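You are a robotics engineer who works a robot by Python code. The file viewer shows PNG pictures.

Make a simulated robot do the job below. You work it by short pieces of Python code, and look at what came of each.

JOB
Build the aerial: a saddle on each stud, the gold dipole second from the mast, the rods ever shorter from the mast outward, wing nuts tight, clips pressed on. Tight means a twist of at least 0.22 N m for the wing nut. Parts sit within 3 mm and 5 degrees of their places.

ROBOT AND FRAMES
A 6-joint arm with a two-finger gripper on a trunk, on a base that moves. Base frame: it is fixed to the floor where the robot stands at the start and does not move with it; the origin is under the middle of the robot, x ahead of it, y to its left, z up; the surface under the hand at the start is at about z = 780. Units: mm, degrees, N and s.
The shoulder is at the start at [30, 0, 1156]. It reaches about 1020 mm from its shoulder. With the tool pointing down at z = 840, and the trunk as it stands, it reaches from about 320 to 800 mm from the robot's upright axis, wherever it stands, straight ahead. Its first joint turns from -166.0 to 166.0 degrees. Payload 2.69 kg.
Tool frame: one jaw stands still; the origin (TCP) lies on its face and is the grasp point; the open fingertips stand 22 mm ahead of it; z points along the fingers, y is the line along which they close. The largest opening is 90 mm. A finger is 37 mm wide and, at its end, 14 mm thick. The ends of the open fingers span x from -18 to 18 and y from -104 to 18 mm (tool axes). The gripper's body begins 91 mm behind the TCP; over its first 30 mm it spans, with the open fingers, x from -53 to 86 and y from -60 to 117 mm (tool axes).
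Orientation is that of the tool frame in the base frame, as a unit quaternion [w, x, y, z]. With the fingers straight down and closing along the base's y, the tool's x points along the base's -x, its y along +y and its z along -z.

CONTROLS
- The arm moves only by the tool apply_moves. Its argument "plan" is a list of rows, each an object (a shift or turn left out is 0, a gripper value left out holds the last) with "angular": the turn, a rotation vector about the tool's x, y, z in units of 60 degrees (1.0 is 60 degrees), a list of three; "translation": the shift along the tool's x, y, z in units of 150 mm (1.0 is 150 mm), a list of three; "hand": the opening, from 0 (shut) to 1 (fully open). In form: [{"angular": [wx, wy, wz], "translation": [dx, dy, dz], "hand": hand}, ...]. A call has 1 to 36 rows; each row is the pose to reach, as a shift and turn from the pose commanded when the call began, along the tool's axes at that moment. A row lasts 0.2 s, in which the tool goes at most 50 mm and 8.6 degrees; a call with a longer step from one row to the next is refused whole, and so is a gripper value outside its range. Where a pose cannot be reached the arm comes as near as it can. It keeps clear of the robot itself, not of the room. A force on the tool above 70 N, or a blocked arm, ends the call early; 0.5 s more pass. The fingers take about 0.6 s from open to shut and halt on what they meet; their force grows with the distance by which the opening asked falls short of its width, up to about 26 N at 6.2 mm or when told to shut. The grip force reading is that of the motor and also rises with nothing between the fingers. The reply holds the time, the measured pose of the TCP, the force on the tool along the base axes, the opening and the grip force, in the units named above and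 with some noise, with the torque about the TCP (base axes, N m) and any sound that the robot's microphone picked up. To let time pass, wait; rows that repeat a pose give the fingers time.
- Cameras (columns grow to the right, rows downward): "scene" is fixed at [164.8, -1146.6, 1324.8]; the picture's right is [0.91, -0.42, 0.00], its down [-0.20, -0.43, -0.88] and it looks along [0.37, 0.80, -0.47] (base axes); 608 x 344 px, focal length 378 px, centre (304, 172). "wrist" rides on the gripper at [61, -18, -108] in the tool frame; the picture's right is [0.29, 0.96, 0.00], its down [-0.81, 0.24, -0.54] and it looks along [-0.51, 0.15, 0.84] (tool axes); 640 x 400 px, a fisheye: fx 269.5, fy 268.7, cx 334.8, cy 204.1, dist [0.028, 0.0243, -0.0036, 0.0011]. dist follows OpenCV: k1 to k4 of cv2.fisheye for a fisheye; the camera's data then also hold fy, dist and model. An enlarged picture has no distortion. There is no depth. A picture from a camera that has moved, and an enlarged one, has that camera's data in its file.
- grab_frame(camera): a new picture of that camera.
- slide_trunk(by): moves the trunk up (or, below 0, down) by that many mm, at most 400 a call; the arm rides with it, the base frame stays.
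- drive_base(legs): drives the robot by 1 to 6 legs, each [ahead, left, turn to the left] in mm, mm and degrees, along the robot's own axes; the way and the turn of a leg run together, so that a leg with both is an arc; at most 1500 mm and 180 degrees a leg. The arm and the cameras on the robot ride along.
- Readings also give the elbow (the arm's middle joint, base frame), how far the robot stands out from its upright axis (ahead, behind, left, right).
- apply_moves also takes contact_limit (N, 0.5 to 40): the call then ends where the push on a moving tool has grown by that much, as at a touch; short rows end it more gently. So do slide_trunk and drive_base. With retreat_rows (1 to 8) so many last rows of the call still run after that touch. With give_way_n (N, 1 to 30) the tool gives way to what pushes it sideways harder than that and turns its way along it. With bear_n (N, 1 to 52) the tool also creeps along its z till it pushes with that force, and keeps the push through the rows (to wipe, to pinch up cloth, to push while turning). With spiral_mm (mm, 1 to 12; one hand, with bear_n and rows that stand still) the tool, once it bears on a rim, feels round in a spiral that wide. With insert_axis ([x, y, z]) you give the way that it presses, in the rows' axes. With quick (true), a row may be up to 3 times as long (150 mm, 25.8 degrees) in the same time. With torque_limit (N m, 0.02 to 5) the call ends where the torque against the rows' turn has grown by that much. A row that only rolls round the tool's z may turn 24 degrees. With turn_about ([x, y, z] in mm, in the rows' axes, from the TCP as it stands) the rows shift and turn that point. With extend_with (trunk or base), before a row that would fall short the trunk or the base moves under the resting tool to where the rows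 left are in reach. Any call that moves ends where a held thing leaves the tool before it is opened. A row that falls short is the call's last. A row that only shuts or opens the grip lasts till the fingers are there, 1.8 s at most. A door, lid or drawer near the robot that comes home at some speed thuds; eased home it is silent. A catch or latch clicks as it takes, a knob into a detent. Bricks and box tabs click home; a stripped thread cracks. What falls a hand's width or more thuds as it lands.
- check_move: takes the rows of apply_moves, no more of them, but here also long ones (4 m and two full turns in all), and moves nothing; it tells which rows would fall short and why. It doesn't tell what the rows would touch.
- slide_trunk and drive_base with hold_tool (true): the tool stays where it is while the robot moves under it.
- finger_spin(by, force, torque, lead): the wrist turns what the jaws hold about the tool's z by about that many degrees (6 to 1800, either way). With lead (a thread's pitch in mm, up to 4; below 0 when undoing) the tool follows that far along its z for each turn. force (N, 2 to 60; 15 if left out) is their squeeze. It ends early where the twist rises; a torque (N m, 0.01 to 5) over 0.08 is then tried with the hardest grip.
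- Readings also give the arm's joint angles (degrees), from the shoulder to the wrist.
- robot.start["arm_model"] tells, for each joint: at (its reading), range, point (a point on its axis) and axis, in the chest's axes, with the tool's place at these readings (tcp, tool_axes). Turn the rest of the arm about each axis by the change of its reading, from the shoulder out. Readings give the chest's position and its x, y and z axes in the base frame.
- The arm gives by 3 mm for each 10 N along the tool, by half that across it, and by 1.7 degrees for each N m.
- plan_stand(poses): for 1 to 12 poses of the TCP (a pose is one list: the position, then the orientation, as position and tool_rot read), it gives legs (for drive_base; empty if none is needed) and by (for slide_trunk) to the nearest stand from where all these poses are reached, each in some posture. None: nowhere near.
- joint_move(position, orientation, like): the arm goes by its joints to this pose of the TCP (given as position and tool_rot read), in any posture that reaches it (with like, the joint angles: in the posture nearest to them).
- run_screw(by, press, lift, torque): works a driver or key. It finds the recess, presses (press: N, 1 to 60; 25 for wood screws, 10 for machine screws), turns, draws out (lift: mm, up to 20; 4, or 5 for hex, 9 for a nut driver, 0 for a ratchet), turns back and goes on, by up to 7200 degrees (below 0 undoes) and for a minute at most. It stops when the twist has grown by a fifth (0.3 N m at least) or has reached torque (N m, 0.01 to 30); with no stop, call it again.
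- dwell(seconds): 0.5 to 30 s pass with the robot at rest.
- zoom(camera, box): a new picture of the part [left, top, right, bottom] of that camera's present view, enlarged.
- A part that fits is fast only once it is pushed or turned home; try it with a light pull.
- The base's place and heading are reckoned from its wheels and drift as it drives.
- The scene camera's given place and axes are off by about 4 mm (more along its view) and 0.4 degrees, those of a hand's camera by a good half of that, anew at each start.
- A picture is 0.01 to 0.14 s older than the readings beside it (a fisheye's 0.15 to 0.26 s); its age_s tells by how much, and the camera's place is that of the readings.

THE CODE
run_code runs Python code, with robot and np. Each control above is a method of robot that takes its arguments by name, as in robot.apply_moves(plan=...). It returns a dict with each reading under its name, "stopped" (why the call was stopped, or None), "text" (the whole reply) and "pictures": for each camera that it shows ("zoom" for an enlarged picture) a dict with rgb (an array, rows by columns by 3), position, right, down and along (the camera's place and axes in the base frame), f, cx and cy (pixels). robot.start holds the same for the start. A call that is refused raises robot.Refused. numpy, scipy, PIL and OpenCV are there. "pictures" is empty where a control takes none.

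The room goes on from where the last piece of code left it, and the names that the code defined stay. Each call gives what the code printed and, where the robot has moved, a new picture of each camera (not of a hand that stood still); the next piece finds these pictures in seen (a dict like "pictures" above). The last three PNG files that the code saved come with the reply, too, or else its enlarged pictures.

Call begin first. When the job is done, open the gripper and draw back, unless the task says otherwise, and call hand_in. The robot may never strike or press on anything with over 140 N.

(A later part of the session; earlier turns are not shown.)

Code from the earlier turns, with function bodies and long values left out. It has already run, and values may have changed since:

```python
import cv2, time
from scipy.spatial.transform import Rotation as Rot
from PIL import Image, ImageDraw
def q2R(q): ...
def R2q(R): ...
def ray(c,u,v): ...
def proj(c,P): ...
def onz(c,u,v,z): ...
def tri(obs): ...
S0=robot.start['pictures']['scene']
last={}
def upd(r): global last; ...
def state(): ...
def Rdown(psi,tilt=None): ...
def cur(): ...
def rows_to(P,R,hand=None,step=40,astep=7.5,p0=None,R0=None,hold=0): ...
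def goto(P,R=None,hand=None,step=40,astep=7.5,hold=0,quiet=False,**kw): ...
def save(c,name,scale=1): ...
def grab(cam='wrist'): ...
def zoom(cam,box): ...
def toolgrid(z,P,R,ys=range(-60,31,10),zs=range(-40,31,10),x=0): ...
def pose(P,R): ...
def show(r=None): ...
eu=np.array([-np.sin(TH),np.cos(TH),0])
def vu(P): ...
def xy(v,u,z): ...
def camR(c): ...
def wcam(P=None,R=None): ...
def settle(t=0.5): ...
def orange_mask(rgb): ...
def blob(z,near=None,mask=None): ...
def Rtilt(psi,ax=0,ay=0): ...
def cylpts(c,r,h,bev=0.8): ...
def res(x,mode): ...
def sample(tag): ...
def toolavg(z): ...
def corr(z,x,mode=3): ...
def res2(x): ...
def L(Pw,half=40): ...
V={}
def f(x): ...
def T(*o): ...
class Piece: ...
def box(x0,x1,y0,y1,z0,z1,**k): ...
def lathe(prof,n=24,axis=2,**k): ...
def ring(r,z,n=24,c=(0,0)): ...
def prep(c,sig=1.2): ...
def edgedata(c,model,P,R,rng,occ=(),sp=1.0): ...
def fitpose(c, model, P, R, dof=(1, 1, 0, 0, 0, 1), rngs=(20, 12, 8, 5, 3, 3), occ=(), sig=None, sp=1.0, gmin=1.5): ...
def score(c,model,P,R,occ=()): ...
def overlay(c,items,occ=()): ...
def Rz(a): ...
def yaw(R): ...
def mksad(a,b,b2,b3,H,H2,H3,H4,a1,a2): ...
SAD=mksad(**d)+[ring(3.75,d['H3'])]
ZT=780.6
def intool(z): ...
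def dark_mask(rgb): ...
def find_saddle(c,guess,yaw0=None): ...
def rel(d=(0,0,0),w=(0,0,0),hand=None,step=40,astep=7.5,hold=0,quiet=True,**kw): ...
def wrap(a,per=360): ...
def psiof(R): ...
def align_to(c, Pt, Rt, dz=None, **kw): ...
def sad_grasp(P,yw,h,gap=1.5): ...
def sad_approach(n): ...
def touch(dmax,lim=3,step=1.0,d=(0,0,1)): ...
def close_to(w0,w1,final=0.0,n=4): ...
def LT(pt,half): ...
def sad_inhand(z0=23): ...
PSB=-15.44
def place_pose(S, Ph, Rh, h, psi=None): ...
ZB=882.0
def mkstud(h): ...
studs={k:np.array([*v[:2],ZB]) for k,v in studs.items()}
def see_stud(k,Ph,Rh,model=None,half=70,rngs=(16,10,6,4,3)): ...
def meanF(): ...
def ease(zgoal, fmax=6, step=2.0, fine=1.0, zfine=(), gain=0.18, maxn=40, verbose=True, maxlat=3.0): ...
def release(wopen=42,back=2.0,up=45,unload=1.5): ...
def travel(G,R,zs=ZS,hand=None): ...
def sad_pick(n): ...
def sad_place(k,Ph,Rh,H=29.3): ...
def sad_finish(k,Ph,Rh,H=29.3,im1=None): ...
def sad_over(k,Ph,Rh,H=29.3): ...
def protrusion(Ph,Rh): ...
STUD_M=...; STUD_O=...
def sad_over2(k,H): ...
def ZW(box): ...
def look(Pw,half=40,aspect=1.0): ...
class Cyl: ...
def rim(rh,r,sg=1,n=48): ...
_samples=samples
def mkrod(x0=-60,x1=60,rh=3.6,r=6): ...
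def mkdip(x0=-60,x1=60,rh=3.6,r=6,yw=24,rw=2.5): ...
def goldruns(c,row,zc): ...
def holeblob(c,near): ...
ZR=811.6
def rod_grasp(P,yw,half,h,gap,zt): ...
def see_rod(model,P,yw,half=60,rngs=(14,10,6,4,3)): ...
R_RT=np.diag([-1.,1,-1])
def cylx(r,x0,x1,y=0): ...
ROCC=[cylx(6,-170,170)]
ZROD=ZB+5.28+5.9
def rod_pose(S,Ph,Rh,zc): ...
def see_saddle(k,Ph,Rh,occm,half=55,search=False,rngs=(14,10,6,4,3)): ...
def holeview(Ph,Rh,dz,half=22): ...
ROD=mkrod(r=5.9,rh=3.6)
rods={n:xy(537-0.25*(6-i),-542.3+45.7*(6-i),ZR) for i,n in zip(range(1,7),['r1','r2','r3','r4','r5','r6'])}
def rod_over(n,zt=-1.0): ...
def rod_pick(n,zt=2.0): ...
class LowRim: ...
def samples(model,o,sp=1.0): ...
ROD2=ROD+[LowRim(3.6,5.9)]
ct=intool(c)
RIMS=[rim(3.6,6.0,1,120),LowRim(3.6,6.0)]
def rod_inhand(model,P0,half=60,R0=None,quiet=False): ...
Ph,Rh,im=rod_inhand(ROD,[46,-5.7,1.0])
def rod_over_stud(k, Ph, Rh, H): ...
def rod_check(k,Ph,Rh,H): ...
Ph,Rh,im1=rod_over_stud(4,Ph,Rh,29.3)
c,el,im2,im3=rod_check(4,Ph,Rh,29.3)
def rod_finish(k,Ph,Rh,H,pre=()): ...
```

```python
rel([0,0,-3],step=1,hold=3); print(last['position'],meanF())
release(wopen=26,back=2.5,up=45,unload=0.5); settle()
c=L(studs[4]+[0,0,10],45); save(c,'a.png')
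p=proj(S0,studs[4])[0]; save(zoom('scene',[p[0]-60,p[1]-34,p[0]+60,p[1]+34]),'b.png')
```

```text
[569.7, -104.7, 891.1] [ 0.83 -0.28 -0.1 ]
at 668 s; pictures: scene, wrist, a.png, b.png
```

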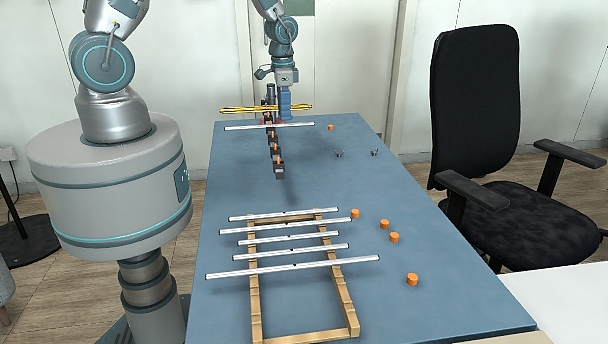

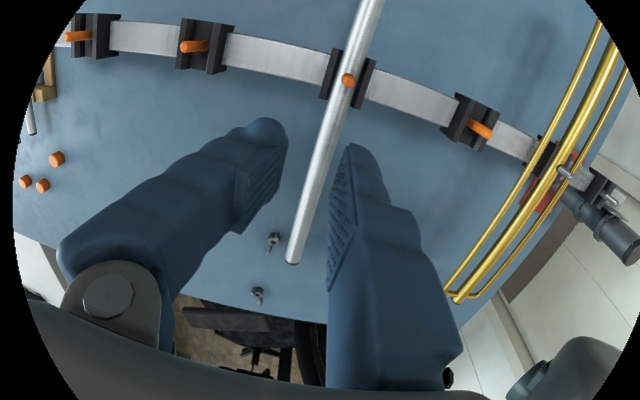

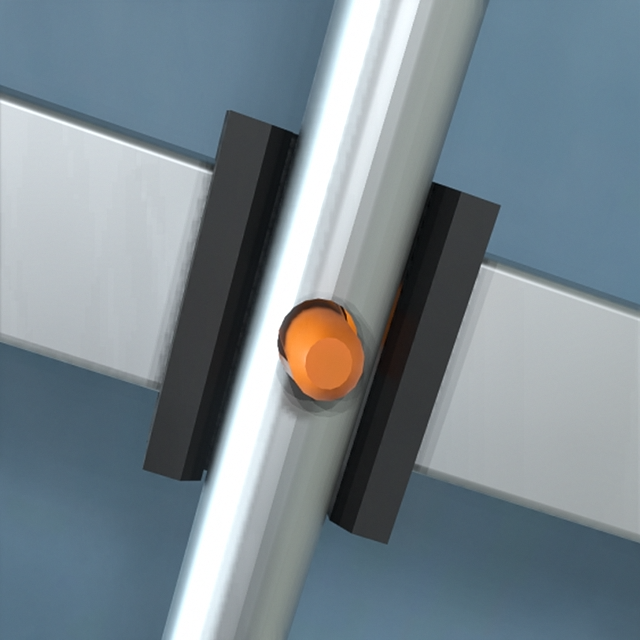

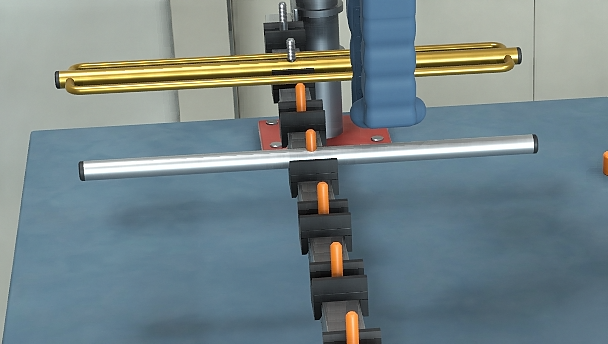

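```python
def rod_over_stud(k,Ph,Rh,H,side=16):
    G,R=rod_pose(studs[k]+eu*side,Ph,Rh,ZB+H+6+22)
    travel(G,R,zs=1000); goto(G,R,quiet=True,step=15); settle()
    Ph,Rh,im=rod_inhand(ROD,Ph)
    c,S,ys,inf,im1=see_saddle(k,Ph,Rh,ROCC,half=45,search=True); print('saddle',vu(S),'was',vu(studs[k]),round(ys,2),inf['n'],inf['inl'])
    Image.fromarray(im1).save('s%d.png'%k)
    assert inf['inl']>0.55 and np.linalg.norm(S-studs[k])<6
    studs[k]=S
    G,R=rod_pose(S,Ph,Rh,ZB+H+6+6); align_to(c,G,R,step=8); settle()
    return Ph,Rh,im1
def rod_finish(k,Ph,Rh,H,pre=()):
    for it in range(6):
        c,el,im2,im3=rod_check(k,Ph,Rh,H); e=Rh@np.array([el[0],el[1],0]); m=np.hypot(*e[:2])
        if m<0.65 or it==5: break
        g=0.85 if m>1.4 else 0.65
        rel([e[0]*g,e[1]*g,0],hold=1); settle()
    assert m<1.1
    zs=ZROD-(c['Rt']@Ph)[2]
    z,fx,fy,fz=ease(zs+5,step=2.5,zfine=[(zs+H-10,zs+H-1),(zs-5,zs+9)],fmax=2.0,verbose=True)
    if z<zs+6: z,fx,fy,fz=ease(zs-2.6,step=1,fmax=0.9,verbose=True)
    print('seat',z,'expected',round(zs,1))
    ims=list(pre)+[im3,LT(Ph,45)['rgb']]; ok=-4.5<z-zs<2.8
    if ok:
        release(wopen=26,back=2.5,up=45,unload=1.0); settle()
        ims.append(L(studs[k]+[0,0,10],45)['rgb'])
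    else: print('NOT SEATED')
    Image.fromarray(np.hstack([cv2.resize(i,(330,330),interpolation=cv2.INTER_AREA) for i in ims])).save('s%d.png'%k)
    return ok
rod_over('r5'); Ph,Rh,im=rod_pick('r5')
STUD=STUD_M
Ph,Rh,im1=rod_over_stud(1,Ph,Rh,30.4,side=-24)
c,el,im2,im3=rod_check(1,Ph,Rh,30.4)
Image.fromarray(np.hstack([cv2.resize(i,(330,330),interpolation=cv2.INTER_AREA) for i in (im,im1,im2,im3)])).save('s1.png')
```

```text
r5 [ 535.02 -497.69  811.6 ] -15.37 1.0 rot [-3.33  0.   -0.05]
above [44.98 -8.24 22.33] 0.7 dpsi -0.24
down [45.22 -7.18  3.15] 0.77 [-0.02  0.09 -0.25]
down [45.21 -7.21  3.15] 0.78 [-0.04 -0.08 -0.12]
down [45.   -5.97  2.23] 0.75 [ 0.09 -0.1  -0.17]
w 11.0 23.4 [ 0.07 -0.2   0.  ]
in hand [45.13 -5.37  2.48] rot [ 1.12  0.09 -0.72] inl 0.98
in hand [44.79 -4.64  4.15] rot [-4.65 -0.17  0.21] inl 0.78
saddle [530.7  302.66 882.  ] was [529.14 303.85 882.  ] -15.36 270 0.84
tip from the hole, rod axes [  0.88  -0.77 -12.16] 0.93 yaw -0.19
at 695 s; pictures: scene, wrist, s1.png
```

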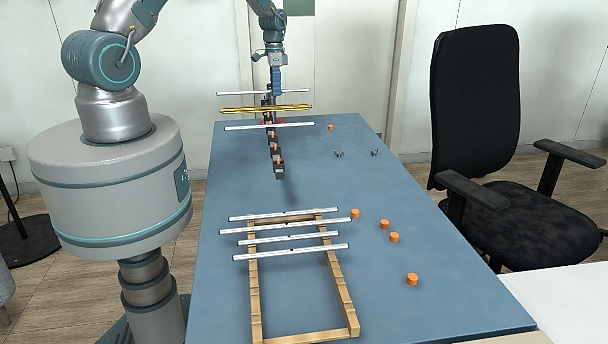

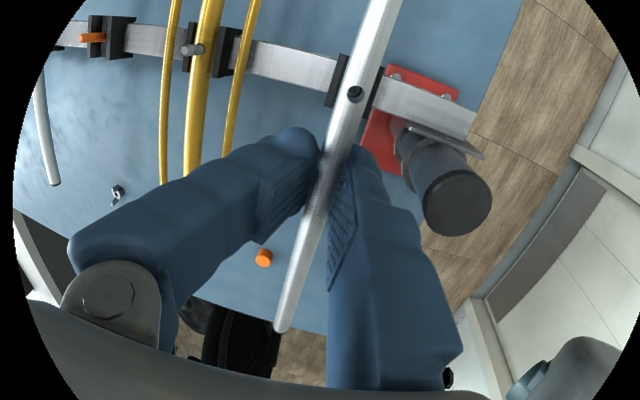

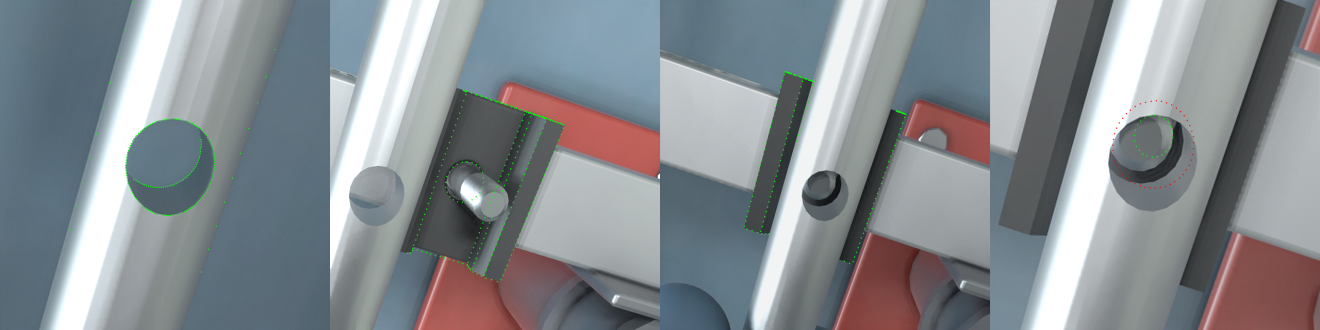

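```python
Ph1=np.array([45.13,-5.37,2.48]); Rh1=Rot.from_rotvec(np.radians([1.12,0.09,-0.3])).as_matrix()@R_RT
c2=LT(Ph1,25); ct2=intool(c2)
P1,R1,inf=fitpose(ct2,RIMS,Ph1,Rh1,dof=(1,1,0,1,1,0),rngs=(8,6,4,3),sig=(5,2,1,10,0.7,3),gmin=-1); print(P1,np.degrees(Rot.from_matrix(R1@R_RT.T).as_rotvec()),inf['inl'])
imA=overlay(ct2,[(RIMS,P1,R1)])
Ph,Rh=P1,R1
c,S,ys,inf,im1=see_saddle(1,Ph,Rh,ROCC); 
G,R=rod_pose(S,Ph,Rh,ZB+30.4+6+6); align_to(c,G,R,step=8,astep=3); settle(); show()
c,el,im2,im3=rod_check(1,Ph,Rh,30.4)
Image.fromarray(np.hstack([cv2.resize(i,(420,420),interpolation=cv2.INTER_AREA) for i in (imA,im2,im3)])).save('s1.png')
```

```text
[45.07 -5.35  2.48] [ 1.39  0.15 -0.3 ] 0.99
t 696.8 pos [637.7, 140.1, 926.0] psi -15.98 z [ 7. 23.] F [0.0, -0.2, -0.3] M [-0.02, 0.01, 0.01] w 11.0 gf 23.9 stop None
   | mean force: [0.21, 0.23, -0.56]
tip from the hole, rod axes [ -0.22  -0.45 -11.67] 0.87 yaw -0.47
at 697 s; pictures: scene, wrist, s1.png
```

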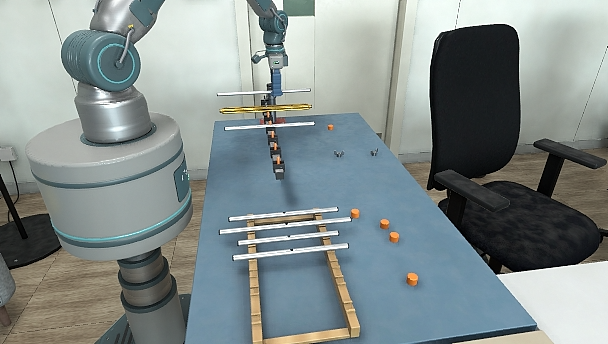

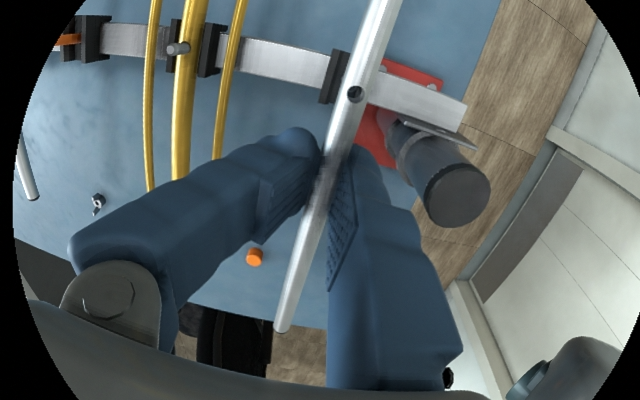

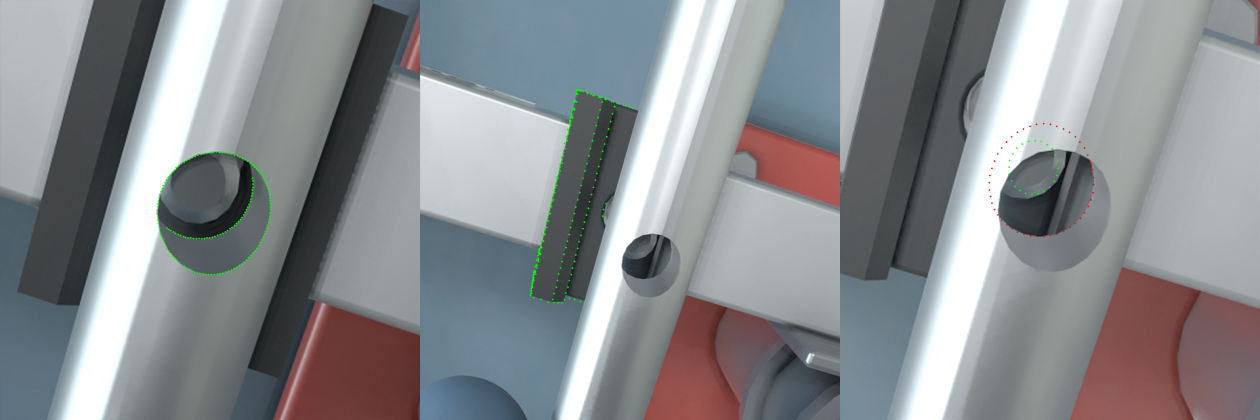

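```python
def rod_recheck(Ph,Rh):
    ct2=intool(LT(Ph,25))
    P1,R1,inf=fitpose(ct2,RIMS,Ph,Rh,dof=(1,1,0,1,1,0),rngs=(10,8,6,4,3),sig=(5,2,1,10,0.7,3),gmin=-1)
    print('recheck',P1,np.degrees(Rot.from_matrix(R1@R_RT.T).as_rotvec()),inf['inl'])
    return (P1,R1) if inf['inl']>0.9 else (Ph,Rh)
def rod_over_stud(k,Ph,Rh,H,side=16):
    G,R=rod_pose(studs[k]+eu*side,Ph,Rh,ZB+H+6+22)
    travel(G,R,zs=1000); goto(G,R,quiet=True,step=15); settle()
    c,S,ys,inf,im1=see_saddle(k,Ph,Rh,ROCC,half=45,search=True); print('saddle',vu(S),'was',vu(studs[k]),round(ys,2),inf['n'],inf['inl'])
    Image.fromarray(im1).save('s%d.png'%k)
    assert inf['inl']>0.55 and np.linalg.norm(S-studs[k])<6
    studs[k]=S
    G,R=rod_pose(S,Ph,Rh,ZB+H+6+6); align_to(c,G,R,step=8); settle()
    Ph,Rh=rod_recheck(Ph,Rh)
    return Ph,Rh,im1
rod_finish(1,Ph,Rh,30.4)
```

```text
tip from the hole, rod axes [ -0.22  -0.45 -11.67] 0.87 yaw -0.47
926.0:(0.2,0.2,-0.6) 924.9:(0.3,-0.0,-0.4) 922.4:(0.0,-0.2,-0.5) 921.8:(0.3,0.0,-0.6) 920.3:(0.1,0.2,-0.5) 919.7:(-0.1,0.1,-0.3) 919.6:(-2.3,0.6,1.0) 917.0:(-0.7,-0.0,-0.5) 917.5:(-0.0,0.0,-0.3) 915.3:(-0.5,-0.2,-0.6) 913.3:(-0.6,-0.5,-0.5) 911.3:(0.0,-0.5,-0.5) 909.0:(-0.1,-0.4,-0.4) 905.9:(0.3,0.4,-0.2) 904.0:(-0.2,-1.0,-0.2) 903.4:(-0.1,-1.1,1.9) 900.7:(-0.0,-0.2,-0.2) lat [ 0.36 -0.39 -0.01]
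900.7:(-0.0,-0.2,-0.2) 900.3:(-0.3,-0.1,-0.6) 899.5:(-0.3,-0.0,-0.4) 898.1:(0.0,0.2,-0.9) 897.0:(-0.4,0.1,-0.1) 896.4:(-0.1,-0.2,-0.3) 896.3:(-1.6,1.0,-0.2) 894.3:(-0.3,0.0,-0.2) 893.7:(-0.4,0.2,-0.4) 893.3:(0.2,0.0,-0.5) 893.0:(-2.2,0.6,0.5) lat [0.33 0.1  0.  ]
seat 893.0 expected 895.9
at 729 s; pictures: scene, wrist, s1.png
```

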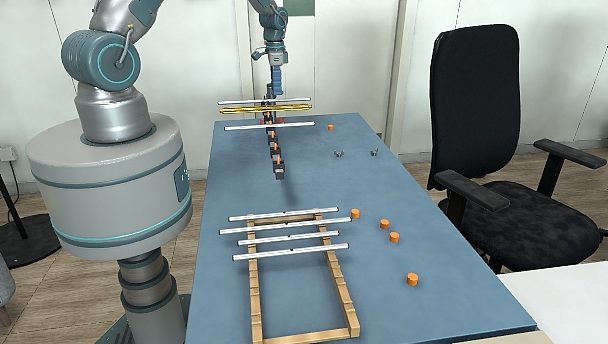

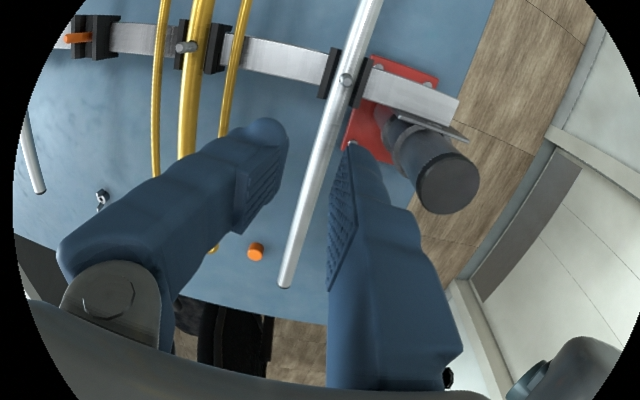

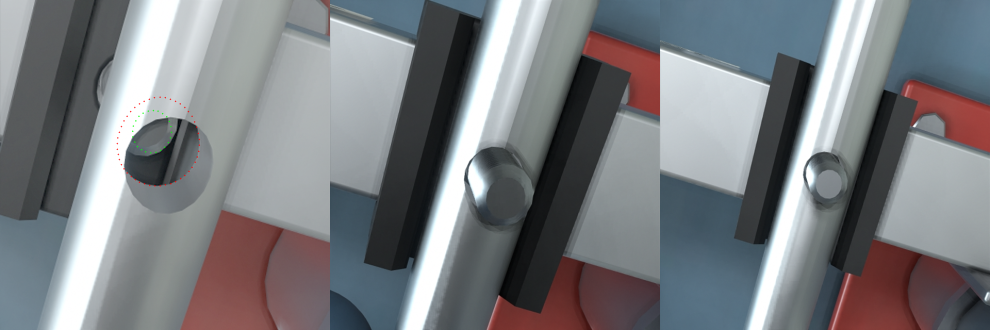

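```python
STUD=STUD_O
for n,k in[('r4',6),('r3',7)]:
    print('==',n,k)
    rod_over(n); Ph,Rh,im=rod_pick(n)
    w=np.degrees(Rot.from_matrix(Rh@R_RT.T).as_rotvec()); assert abs(w[0])<5
    Ph,Rh,im1=rod_over_stud(k,Ph,Rh,29.3)
    if not rod_finish(k,Ph,Rh,29.3,pre=[im]): break
```

```text
== r4 6
r4 [ 534.82 -452.64  811.6 ] -15.39 1.0 rot [-3.28  0.   -0.07]
above [45.23 -8.76 26.11] 0.79 dpsi 0.17
down [45.25 -8.45  1.71] 0.79 [-0.51  0.31  0.44]
down [45.15 -7.11  0.51] 0.7 [-0.02  0.23 -0.37]
down [44.9  -6.43  2.36] 0.79 [ 0.4  -0.19 -0.12]
w 10.3 24.0 [-0.08 -0.35  0.45]
in hand [44.79 -5.34  1.75] rot [ 1.71 -0.08 -0.54] inl 0.97
saddle [ 533.47 -121.52  882.  ] was [ 534.18 -121.33  882.  ] -15.34 317 0.38
Traceback (most recent call last):
  File "code64", line 7, in <module>
    Ph,Rh,im1=rod_over_stud(k,Ph,Rh,29.3)
              ~~~~~~~~~~~~~^^^^^^^^^^^^^^
  File "code63", line 12, in rod_over_stud
    assert inf['inl']>0.55 and np.linalg.norm(S-studs[k])<6
           ^^^^^^^^^^^^^^^^^^^^^^^^^^^^^^^^^^^^^^^^^^^^^^^^
AssertionError
at 755 s; pictures: scene, wrist, s6.png
```

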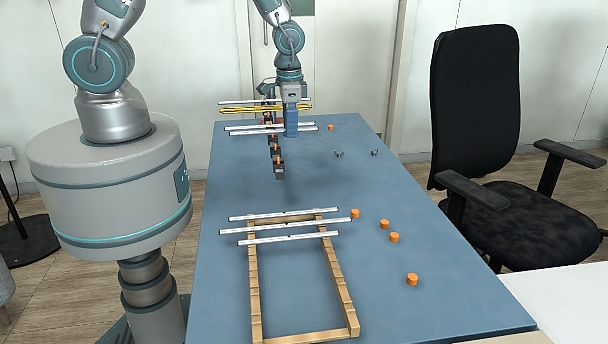

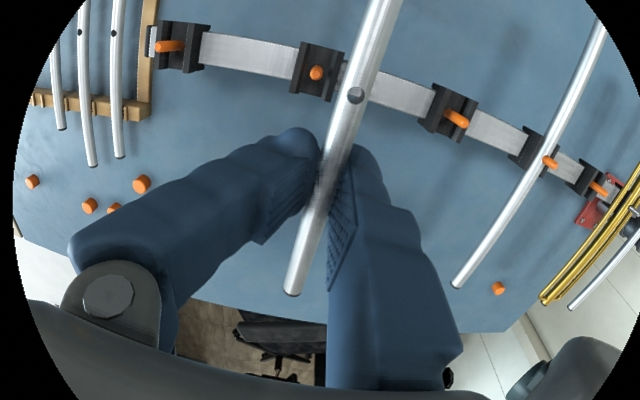

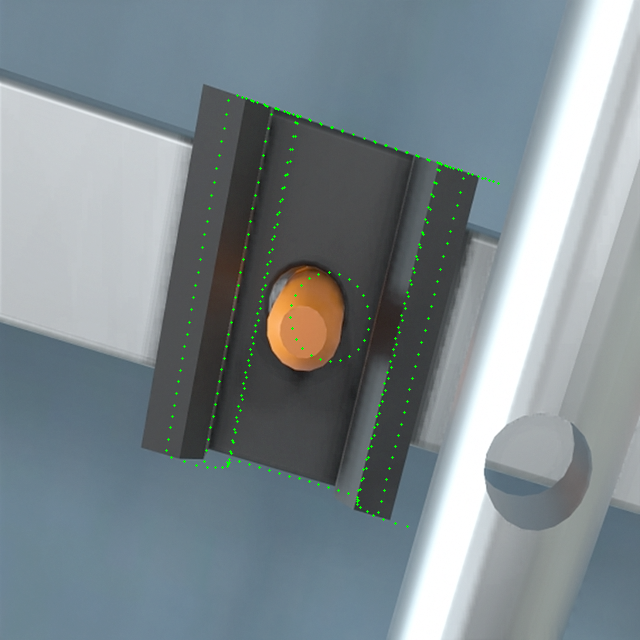

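```python
def see_saddle(k,Ph,Rh,occm,half=55,search=False,rngs=(14,10,6,4,3)):
    S=studs[k]; c=L(S+[0,0,10],half); occ=[(occm,c['Pt']+c['Rt']@Ph,c['Rt']@Rh),(STUD,S,np.eye(3))]
    starts=[S+xy(0,b,0) for b in(-1.5,0,1.5)]
    if search: starts=[S+xy(a,b,0) for a in(-2.5,0,2.5) for b in(-4.5,-3,-1.5,0,1.5,3,4.5)]
    best=None
    for S1 in starts:
        occ[1]=(STUD,S1,np.eye(3))
        P,Rs,inf=fitpose(c,SAD,S1-[0,0,10.18],Rz(PSB),occ=occ,rngs=rngs,sig=(5,5,1,1,1,1.5))
        if best is None or inf['inl']>best[2]['inl']: best=(P,Rs,inf)
    P,Rs,inf=best
    return c,P+[0,0,10.18],yaw(Rs),inf,overlay(c,[(SAD,P,Rs)],occ[:1])
Ph,Rh,im1=rod_over_stud(6,Ph,Rh,29.3)
ok=rod_finish(6,Ph,Rh,29.3,pre=[im1])
if ok:
    studs[7]=studs[6]+xy(0.53,-85.05,0)
    n,k='r3',7
    rod_over(n); Ph,Rh,im=rod_pick(n)
    w=np.degrees(Rot.from_matrix(Rh@R_RT.T).as_rotvec()); assert abs(w[0])<5
    Ph,Rh,im1=rod_over_stud(k,Ph,Rh,29.3)
    rod_finish(k,Ph,Rh,29.3,pre=[im])
```

```text
saddle [ 532.69 -122.88  882.  ] was [ 534.18 -121.33  882.  ] -15.45 298 0.88
recheck [44.74 -5.31  1.75] [ 2.01 -0.03 -0.54] 0.9
tip from the hole, rod axes [ -0.76  -0.8  -11.07] 0.8 yaw -0.65
tip from the hole, rod axes [ -0.81  -0.8  -11.02] 0.78 yaw -0.66
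tip from the hole, rod axes [  0.57   0.6  -11.91] 0.81 yaw -0.34
tip from the hole, rod axes [  0.12   0.17 -11.53] 0.77 yaw -0.42
924.9:(0.2,0.1,-0.6) 921.1:(0.4,0.0,-0.4) 921.7:(-0.0,0.1,-0.3) 919.1:(-0.0,0.0,-0.5) 917.6:(0.0,-0.1,-0.3) 916.5:(-0.2,0.1,-0.2) 916.5:(0.1,0.1,-0.6) 915.6:(-0.1,0.0,0.3) 915.2:(-1.0,-0.1,-0.3) 912.6:(-0.5,0.1,-0.2) 910.5:(0.5,0.5,-0.5) 908.9:(0.2,0.1,-0.4) 905.8:(0.2,-0.0,-0.6) 902.5:(0.8,0.7,-0.2) 902.0:(0.5,-0.1,0.1) 902.1:(-0.0,0.2,-0.3) 900.8:(0.3,0.2,-0.2) 900.5:(1.1,1.4,-0.0) 898.2:(0.7,-0.1,-0.4) lat [-0.05  0.39  0.01]
898.2:(0.7,-0.1,-0.4) 898.9:(0.0,0.1,-0.2) 896.1:(0.2,0.2,-0.3) 895.6:(0.3,0.6,-0.3) 893.5:(-0.0,0.0,-0.0) 893.0:(0.6,0.9,1.3) lat [0. 0. 0.]
seat 893.0 expected 895.0
r3 [ 535.52 -406.41  811.6 ] -15.42 1.0 rot [-3.21  0.   -0.1 ]
above [43.57 -7.09 23.72] 0.79 dpsi -0.12
down [43.6  -7.82  1.88] 0.78 [-0.3   0.27  0.13]
down [43.44 -6.36  0.86] 0.78 [ 0.49 -0.32  0.07]
w 10.4 23.4 [ 0.02 -0.04  0.12]
in hand [43.62 -5.34  1.35] rot [ 2.01 -0.16 -0.38] inl 0.95
saddle [ 533.76 -207.41  882.  ] was [ 533.22 -207.93  882.  ] -15.44 440 0.88
recheck [43.6  -5.3   1.35] [ 2.28 -0.13 -0.38] 0.88
tip from the hole, rod axes [  0.01   0.66 -12.06] 0.74 yaw -0.05
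tip from the hole, rod axes [ -0.1    0.13 -12.81] 0.69 yaw -0.13
925.5:(-0.0,0.3,0.1) 922.9:(0.0,-0.0,-0.3) 921.0:(-0.2,0.2,-0.5) 921.3:(-0.3,-0.2,-0.2) 918.8:(-0.0,0.1,-0.4) 918.2:(-0.1,-0.3,-0.5) 917.8:(0.1,0.1,-0.5) 916.6:(0.0,0.1,-0.3) 916.3:(-0.1,-0.1,-0.2) 913.7:(0.2,-0.1,-0.7) 911.6:(-0.1,0.1,-0.4) 908.3:(-0.2,-0.9,-0.3) 906.6:(0.1,0.2,-0.3) 904.5:(-0.0,-0.5,-0.3) 901.3:(-0.5,-1.3,-0.1) 900.6:(-1.3,-2.0,0.3) 899.6:(0.1,0.1,-0.3) lat [ 0.13 -0.84 -0.03]
899.6:(0.1,0.1,-0.3) 897.0:(0.1,0.1,-0.5) 897.6:(-0.2,0.3,-0.3) 896.9:(-1.2,0.3,-0.2) 895.6:(-0.6,0.3,-0.3) 895.7:(-0.2,0.1,-0.4) 895.1:(-0.1,-0.5,-0.0) 893.0:(0.2,0.2,1.4) lat [ 0.22 -0.01  0.  ]
seat 893.0 expected 894.8
at 846 s; pictures: scene, wrist, s6.png, s7.png
```

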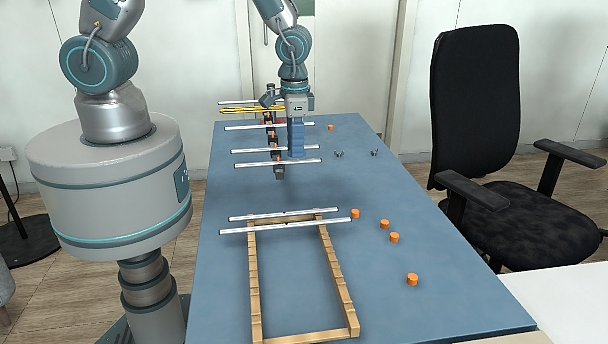

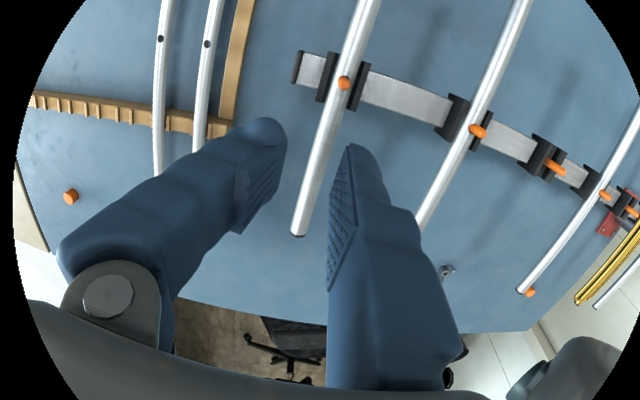

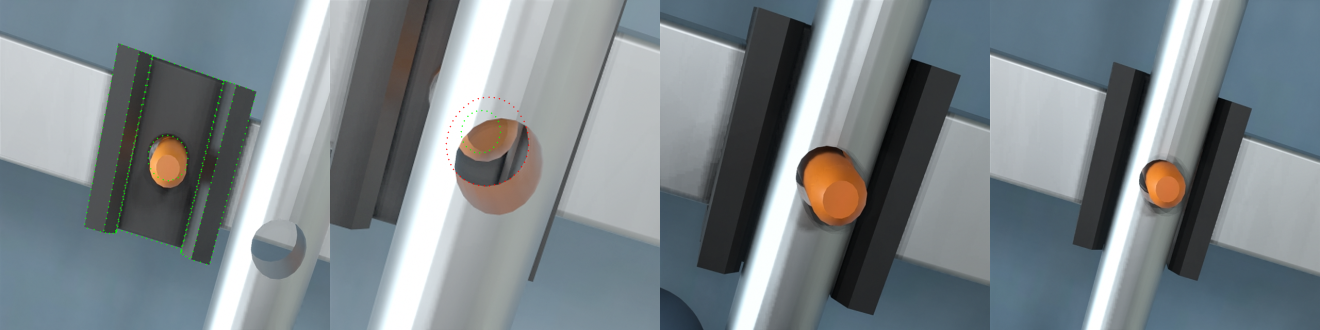

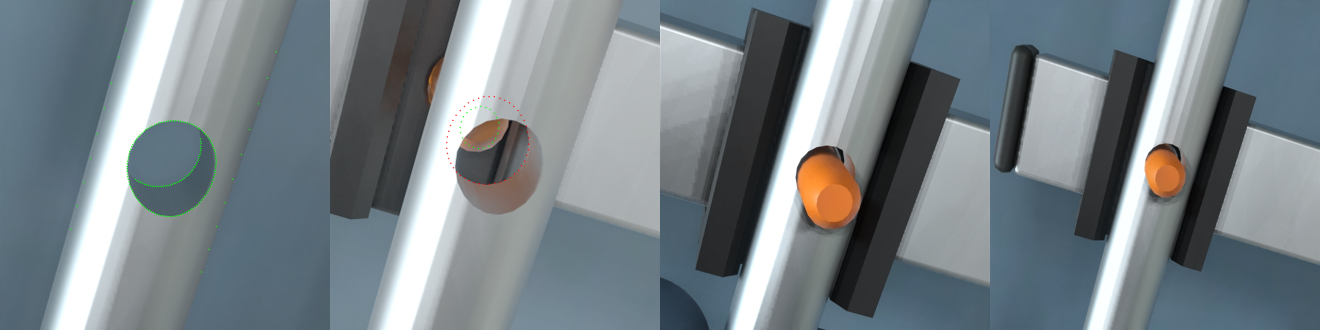

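```python
n,k='r2',3
rod_over(n); Ph,Rh,im=rod_pick(n)
w=np.degrees(Rot.from_matrix(Rh@R_RT.T).as_rotvec()); assert abs(w[0])<5
Ph,Rh,im1=rod_over_stud(k,Ph,Rh,29.3)
rod_finish(k,Ph,Rh,29.3,pre=[im])
```

```text
r2 [ 534.83 -362.72  811.6 ] -15.26 0.99 rot [-3.21  0.    0.06]
above [47.37 -6.23 22.76] 0.8 dpsi -0.04
down [47.11 -7.22  3.33] 0.78 [-0.16 -0.07  0.12]
down [47.07 -6.58  2.32] 0.73 [-0.42  0.21 -0.32]
down [47.07 -6.6   2.32] 0.73 [ 0.37 -0.53 -0.22]
w 10.9 23.7 [ 0.01 -0.13  0.24]
in hand [47.07 -5.33  2.72] rot [ 1.59  0.   -0.08] inl 0.93
saddle [530.95 132.71 882.  ] was [532.04 133.72 882.  ] -15.58 302 0.88
recheck [47.   -5.32  2.72] [ 1.77  0.07 -0.08] 0.99
tip from the hole, rod axes [  0.06  -0.05 -12.35] 0.76 yaw 0.04
926.7:(-0.1,-0.1,-0.2) 923.1:(-0.1,-0.3,-0.4) 922.1:(-0.1,-0.1,-0.4) 921.9:(-0.0,0.0,-0.5) 920.9:(0.1,0.1,-0.4) 920.0:(-0.2,-0.0,-0.2) 918.8:(0.1,-0.1,-0.5) 918.2:(0.2,-0.1,-0.3) 916.9:(0.2,-0.2,-0.6) 915.5:(0.1,0.2,-0.5) 914.4:(0.2,0.2,-0.2) 913.0:(-0.1,0.0,-0.4) 909.8:(1.2,1.9,-0.2) 908.2:(0.6,1.5,-0.0) 906.0:(0.5,1.1,-0.4) 901.9:(0.2,0.7,-0.5) 900.4:(0.1,0.2,-0.4) lat [-0.18  0.89  0.02]
900.4:(0.1,0.2,-0.4) 900.0:(1.1,2.2,0.1) 898.6:(0.5,0.9,-0.3) 897.1:(-0.3,0.3,-0.1) 896.6:(0.1,-0.1,-0.6) 897.8:(-1.6,-0.0,-0.3) 895.0:(0.0,0.2,-0.6) 894.5:(0.1,0.0,-0.3) 893.4:(0.3,-0.4,2.1) lat [0.16 0.53 0.02]
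seat 893.4 expected 895.8
at 901 s; pictures: scene, wrist, s3.png
```

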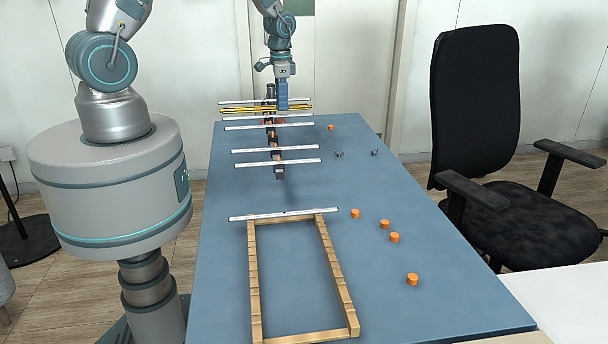

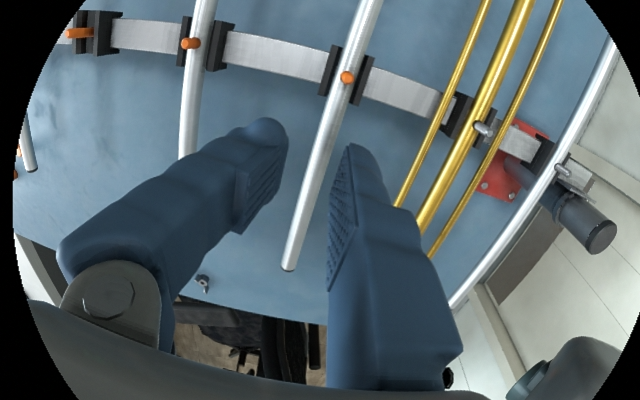

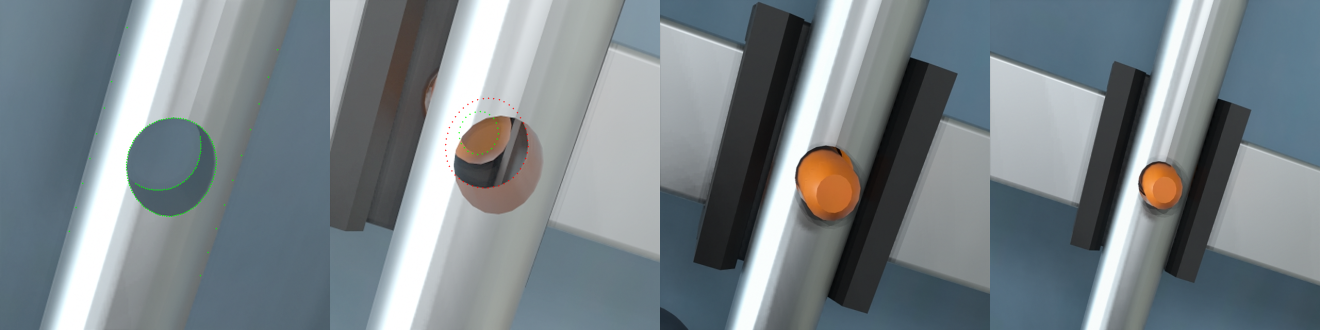

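```python
P=rods['r1']; yw=-195.4
travel(xy(540,-280,1000),Rdown(-105),zs=1000,hand=24/90)
G,R=rod_grasp(P,yw,6,45,2,2.0); print(robot.check_move(plan=rows_to(G,R))['text'])
travel(G,R,zs=1000); goto(G,R,quiet=True,step=20); settle(); show(); print(last['joint angles'])
c=L(P+Rz(yw)@[8,0,0],50); uv=holeblob(c,proj(c,P+[0,0,5.4])[0]); P=onz(c,*uv,ZR+5.4)-[0,0,5.4]; print(vu(P),vu(rods['r1']))
P,Rr,inf=fitpose(c,ROD,P,Rz(yw),dof=(1,1,0,0,0,1),rngs=(12,8,6,4,3)); print(vu(P),yaw(Rr),inf['inl']); rods['r1']=P
Image.fromarray(overlay(c,[(ROD,P,Rr)])).save('a.png')
```

```text
every row is in reach
t 911.3 pos [385.2, -444.7, 859.2] psi 164.83 z [0. 2.] F [-0.8, -0.9, 0.4] M [-0.04, -0.04, 0.01] w 23.5 gf 0.1 stop None
   | mean force: [0.17, -0.23, 0.14]
[29.5, 34.7, 0.0, 131.8, 0.4, 13.4, 149.7]
[ 537.04 -318.04  811.6 ] [ 535.75 -313.8   811.6 ]
[ 537.01 -318.18  811.6 ] 164.0028217492303 0.79
at 911 s; pictures: scene, wrist, a.png
```

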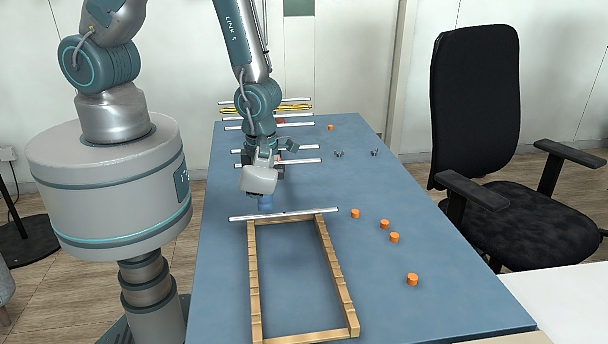

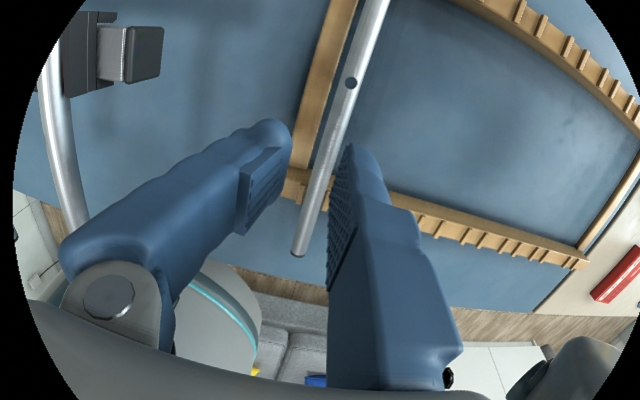

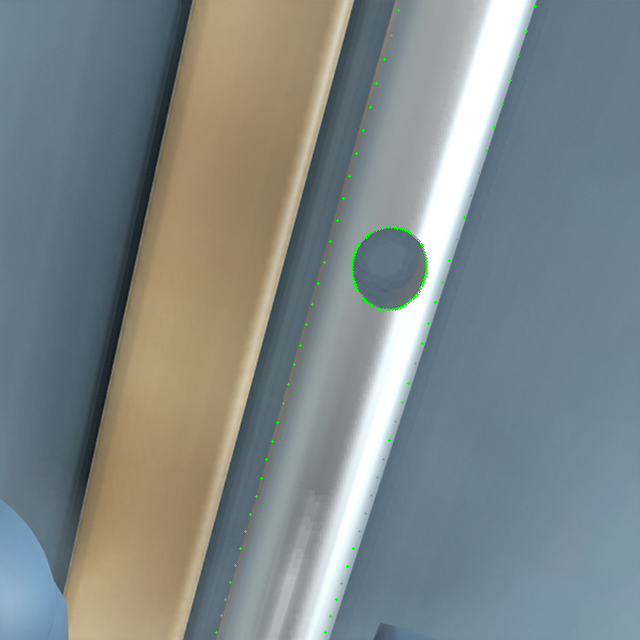

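```python
def rod_pick2(n,yw,zt=2.0):
    P=rods[n]; xy_=(1,1,0,0,0,0)
    c=L(P+Rz(yw)@[8,0,0],50); P,Rr,inf=fitpose(c,ROD,P,Rz(yw),dof=xy_,rngs=(12,8,6,4,3))
    G,R=rod_grasp(P,yw,6,22,2.5,zt); align_to(c,G,R,step=10); settle()
    c=L(P+Rz(yw)@[8,0,0],55); P,Rr,inf=fitpose(c,ROD,P,Rz(yw),dof=xy_,rngs=(14,10,6,4,3)); e=c['Rt'].T@(P-c['Pt']); print('above',e,inf['inl'])
    assert inf['inl']>0.6 and abs(e[1]+8.5)<2.5
    if abs(e[1]+8.5)>0.9: rel([0,e[1]+8.5,0],hold=1)
    r=touch(e[2]-zt,lim=4,step=2); assert r['stopped'] is None, r['text']
    settle()
    for it in range(3):
        c=L(P+Rz(yw)@[8,0,0],60); P,Rr,inf=fitpose(c,ROD,P,Rz(yw),dof=xy_,rngs=(14,10,6,4,3)); e=c['Rt'].T@(P-c['Pt']); print('down',e,inf['inl'],meanF())
        g=e[1]+5.9
        if g>-0.55: break
        rel([0,g*0.8+0.1,0],hold=1); settle()
    close_to(24,8,n=6); print('w',last['width'],last['grasp_force'],meanF()); assert 6<last['width']<13
    rel([0,0,-25],step=5); settle()
    return rod_inhand(ROD,[e[0],-5.7,zt],half=60)
Ph,Rh,im=rod_pick2('r1',-195.4); Image.fromarray(im).save('a.png')
w=np.degrees(Rot.from_matrix(Rh@R_RT.T).as_rotvec()); assert abs(w[0])<5
travel(xy(560,-330,1000),Rdown(-195.4),zs=1000)
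travel(xy(580,-300,1000),Rdown(-105),zs=1000)
travel(xy(580,-200,1000),Rdown(PSB),zs=1000); settle()
Ph,Rh=rod_recheck(Ph,Rh)
studs[5]=(studs[4]+studs[6])/2
Ph,Rh,im1=rod_over_stud(5,Ph,Rh,29.3)
rod_finish(5,Ph,Rh,29.3,pre=[im1])
```

```text
above [45.52 -9.35 24.43] 0.67
down [44.24 -9.29  1.95] 0.81 [ 0.13 -0.16  0.  ]
down [44.63 -6.81  1.84] 0.78 [ 0.03 -0.23  0.34]
down [44.6  -6.38  1.84] 0.75 [ 0.05 -0.16  0.12]
w 9.8 23.7 [0.   0.06 0.24]
in hand [44.86 -5.2   1.73] rot [ 2.41  0.22 -0.04] inl 0.94
recheck [44.87 -5.2   1.73] [ 2.66  0.3  -0.04] 1.0
saddle [532.34 -38.15 882.  ] was [532.21 -37.42 882.  ] -16.01 442 0.91
recheck [44.84 -5.23  1.73] [ 2.75  0.35 -0.04] 0.94
tip from the hole, rod axes [ -0.78   0.6  -11.26] 0.7 yaw 0.2
tip from the hole, rod axes [  0.48   0.21 -10.63] 0.71 yaw 0.24
924.6:(0.5,0.3,-0.6) 922.7:(-0.2,0.1,-0.5) 921.9:(0.2,-0.1,-0.5) 919.6:(0.1,0.1,-0.7) 919.6:(0.1,-0.3,-0.4) 919.2:(0.1,-0.2,-0.5) 916.7:(-0.0,0.0,-0.3) 916.4:(0.2,0.1,-0.3) 915.5:(0.2,0.1,-0.3) 914.3:(1.9,0.2,1.3) 911.5:(1.7,-0.6,-0.6) 910.3:(0.0,-0.3,-0.5) 906.7:(-0.3,0.2,-0.5) 904.5:(0.2,-0.2,-0.5) 901.1:(-0.1,0.0,-0.4) 899.3:(-0.0,-0.1,-0.5) lat [-0.65  0.1   0.01]
899.3:(-0.0,-0.1,-0.5) 899.1:(-0.1,0.2,-0.2) 898.9:(1.4,-0.4,-0.3) 898.9:(2.0,-0.6,-0.1) 897.7:(0.0,-0.4,-0.5) 895.5:(0.2,0.1,-0.0) 894.5:(0.3,0.9,-0.4) 892.8:(-0.3,0.2,-0.1) 892.8:(-0.2,-0.3,-0.5) 892.2:(-1.9,0.0,1.2) lat [-0.63  0.16  0.01]
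seat 892.2 expected 895.2
at 968 s; pictures: scene, wrist, a.png, s5.png
```

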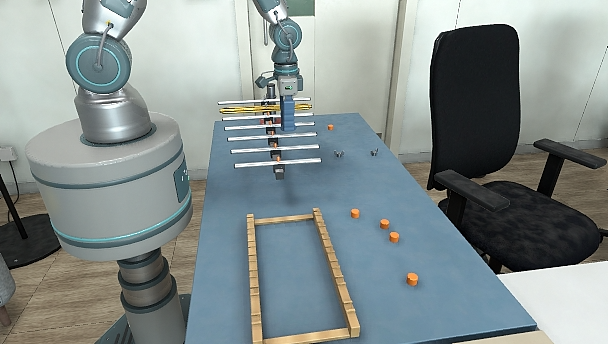

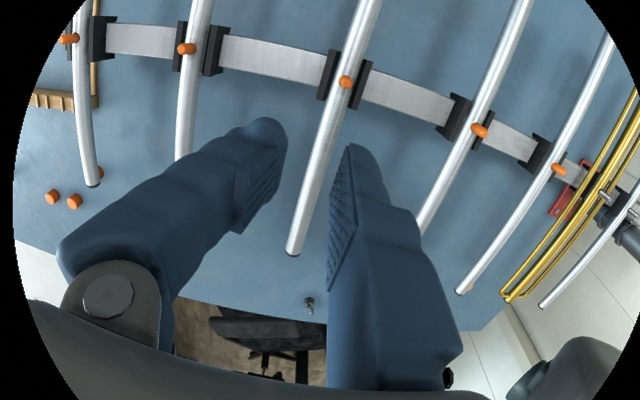

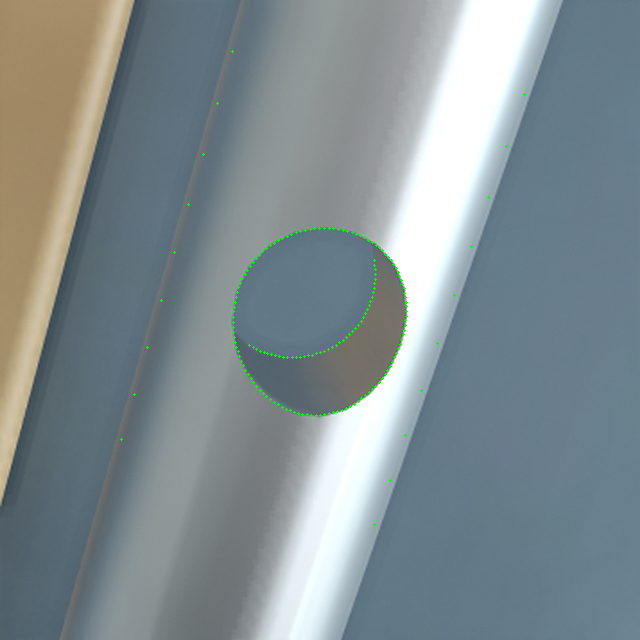

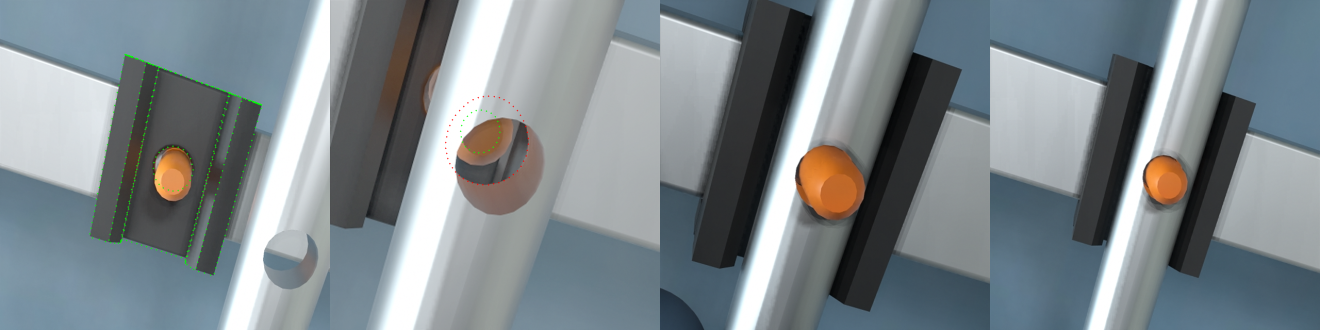

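```python
N1=onz(S0,339,155,786); N2=onz(S0,373,153,786); N1=np.array([727,-183,ZT+10]); N2=np.array([838,-215,ZT+10])
R=Rdown(PSB)
travel(N1+xy(40,30,0),R,zs=1000,hand=0.6); save(zoom('scene',[205,80,335,185]),'c.png',1.5)
goto(N1+xy(45,25,75),R,quiet=True); settle(); V[20]=L(N1,45); save(V[20],'a.png',1.5)
goto(N2+xy(-25,25,75),R,quiet=True); settle(); V[21]=L(N2,45); save(V[21],'b.png',1.5); show()
```

```text
t 973.8 pos [820.0, -185.9, 865.8] psi -15.63 z [ 2. -0.] F [0.7, -0.6, -0.2] M [0.04, -0.04, -0.01] w 53.9 gf 0.1 stop None
   | mean force: [0.22, 0.15, 0.05]
at 974 s; pictures: scene, wrist, c.png, a.png, b.png
```

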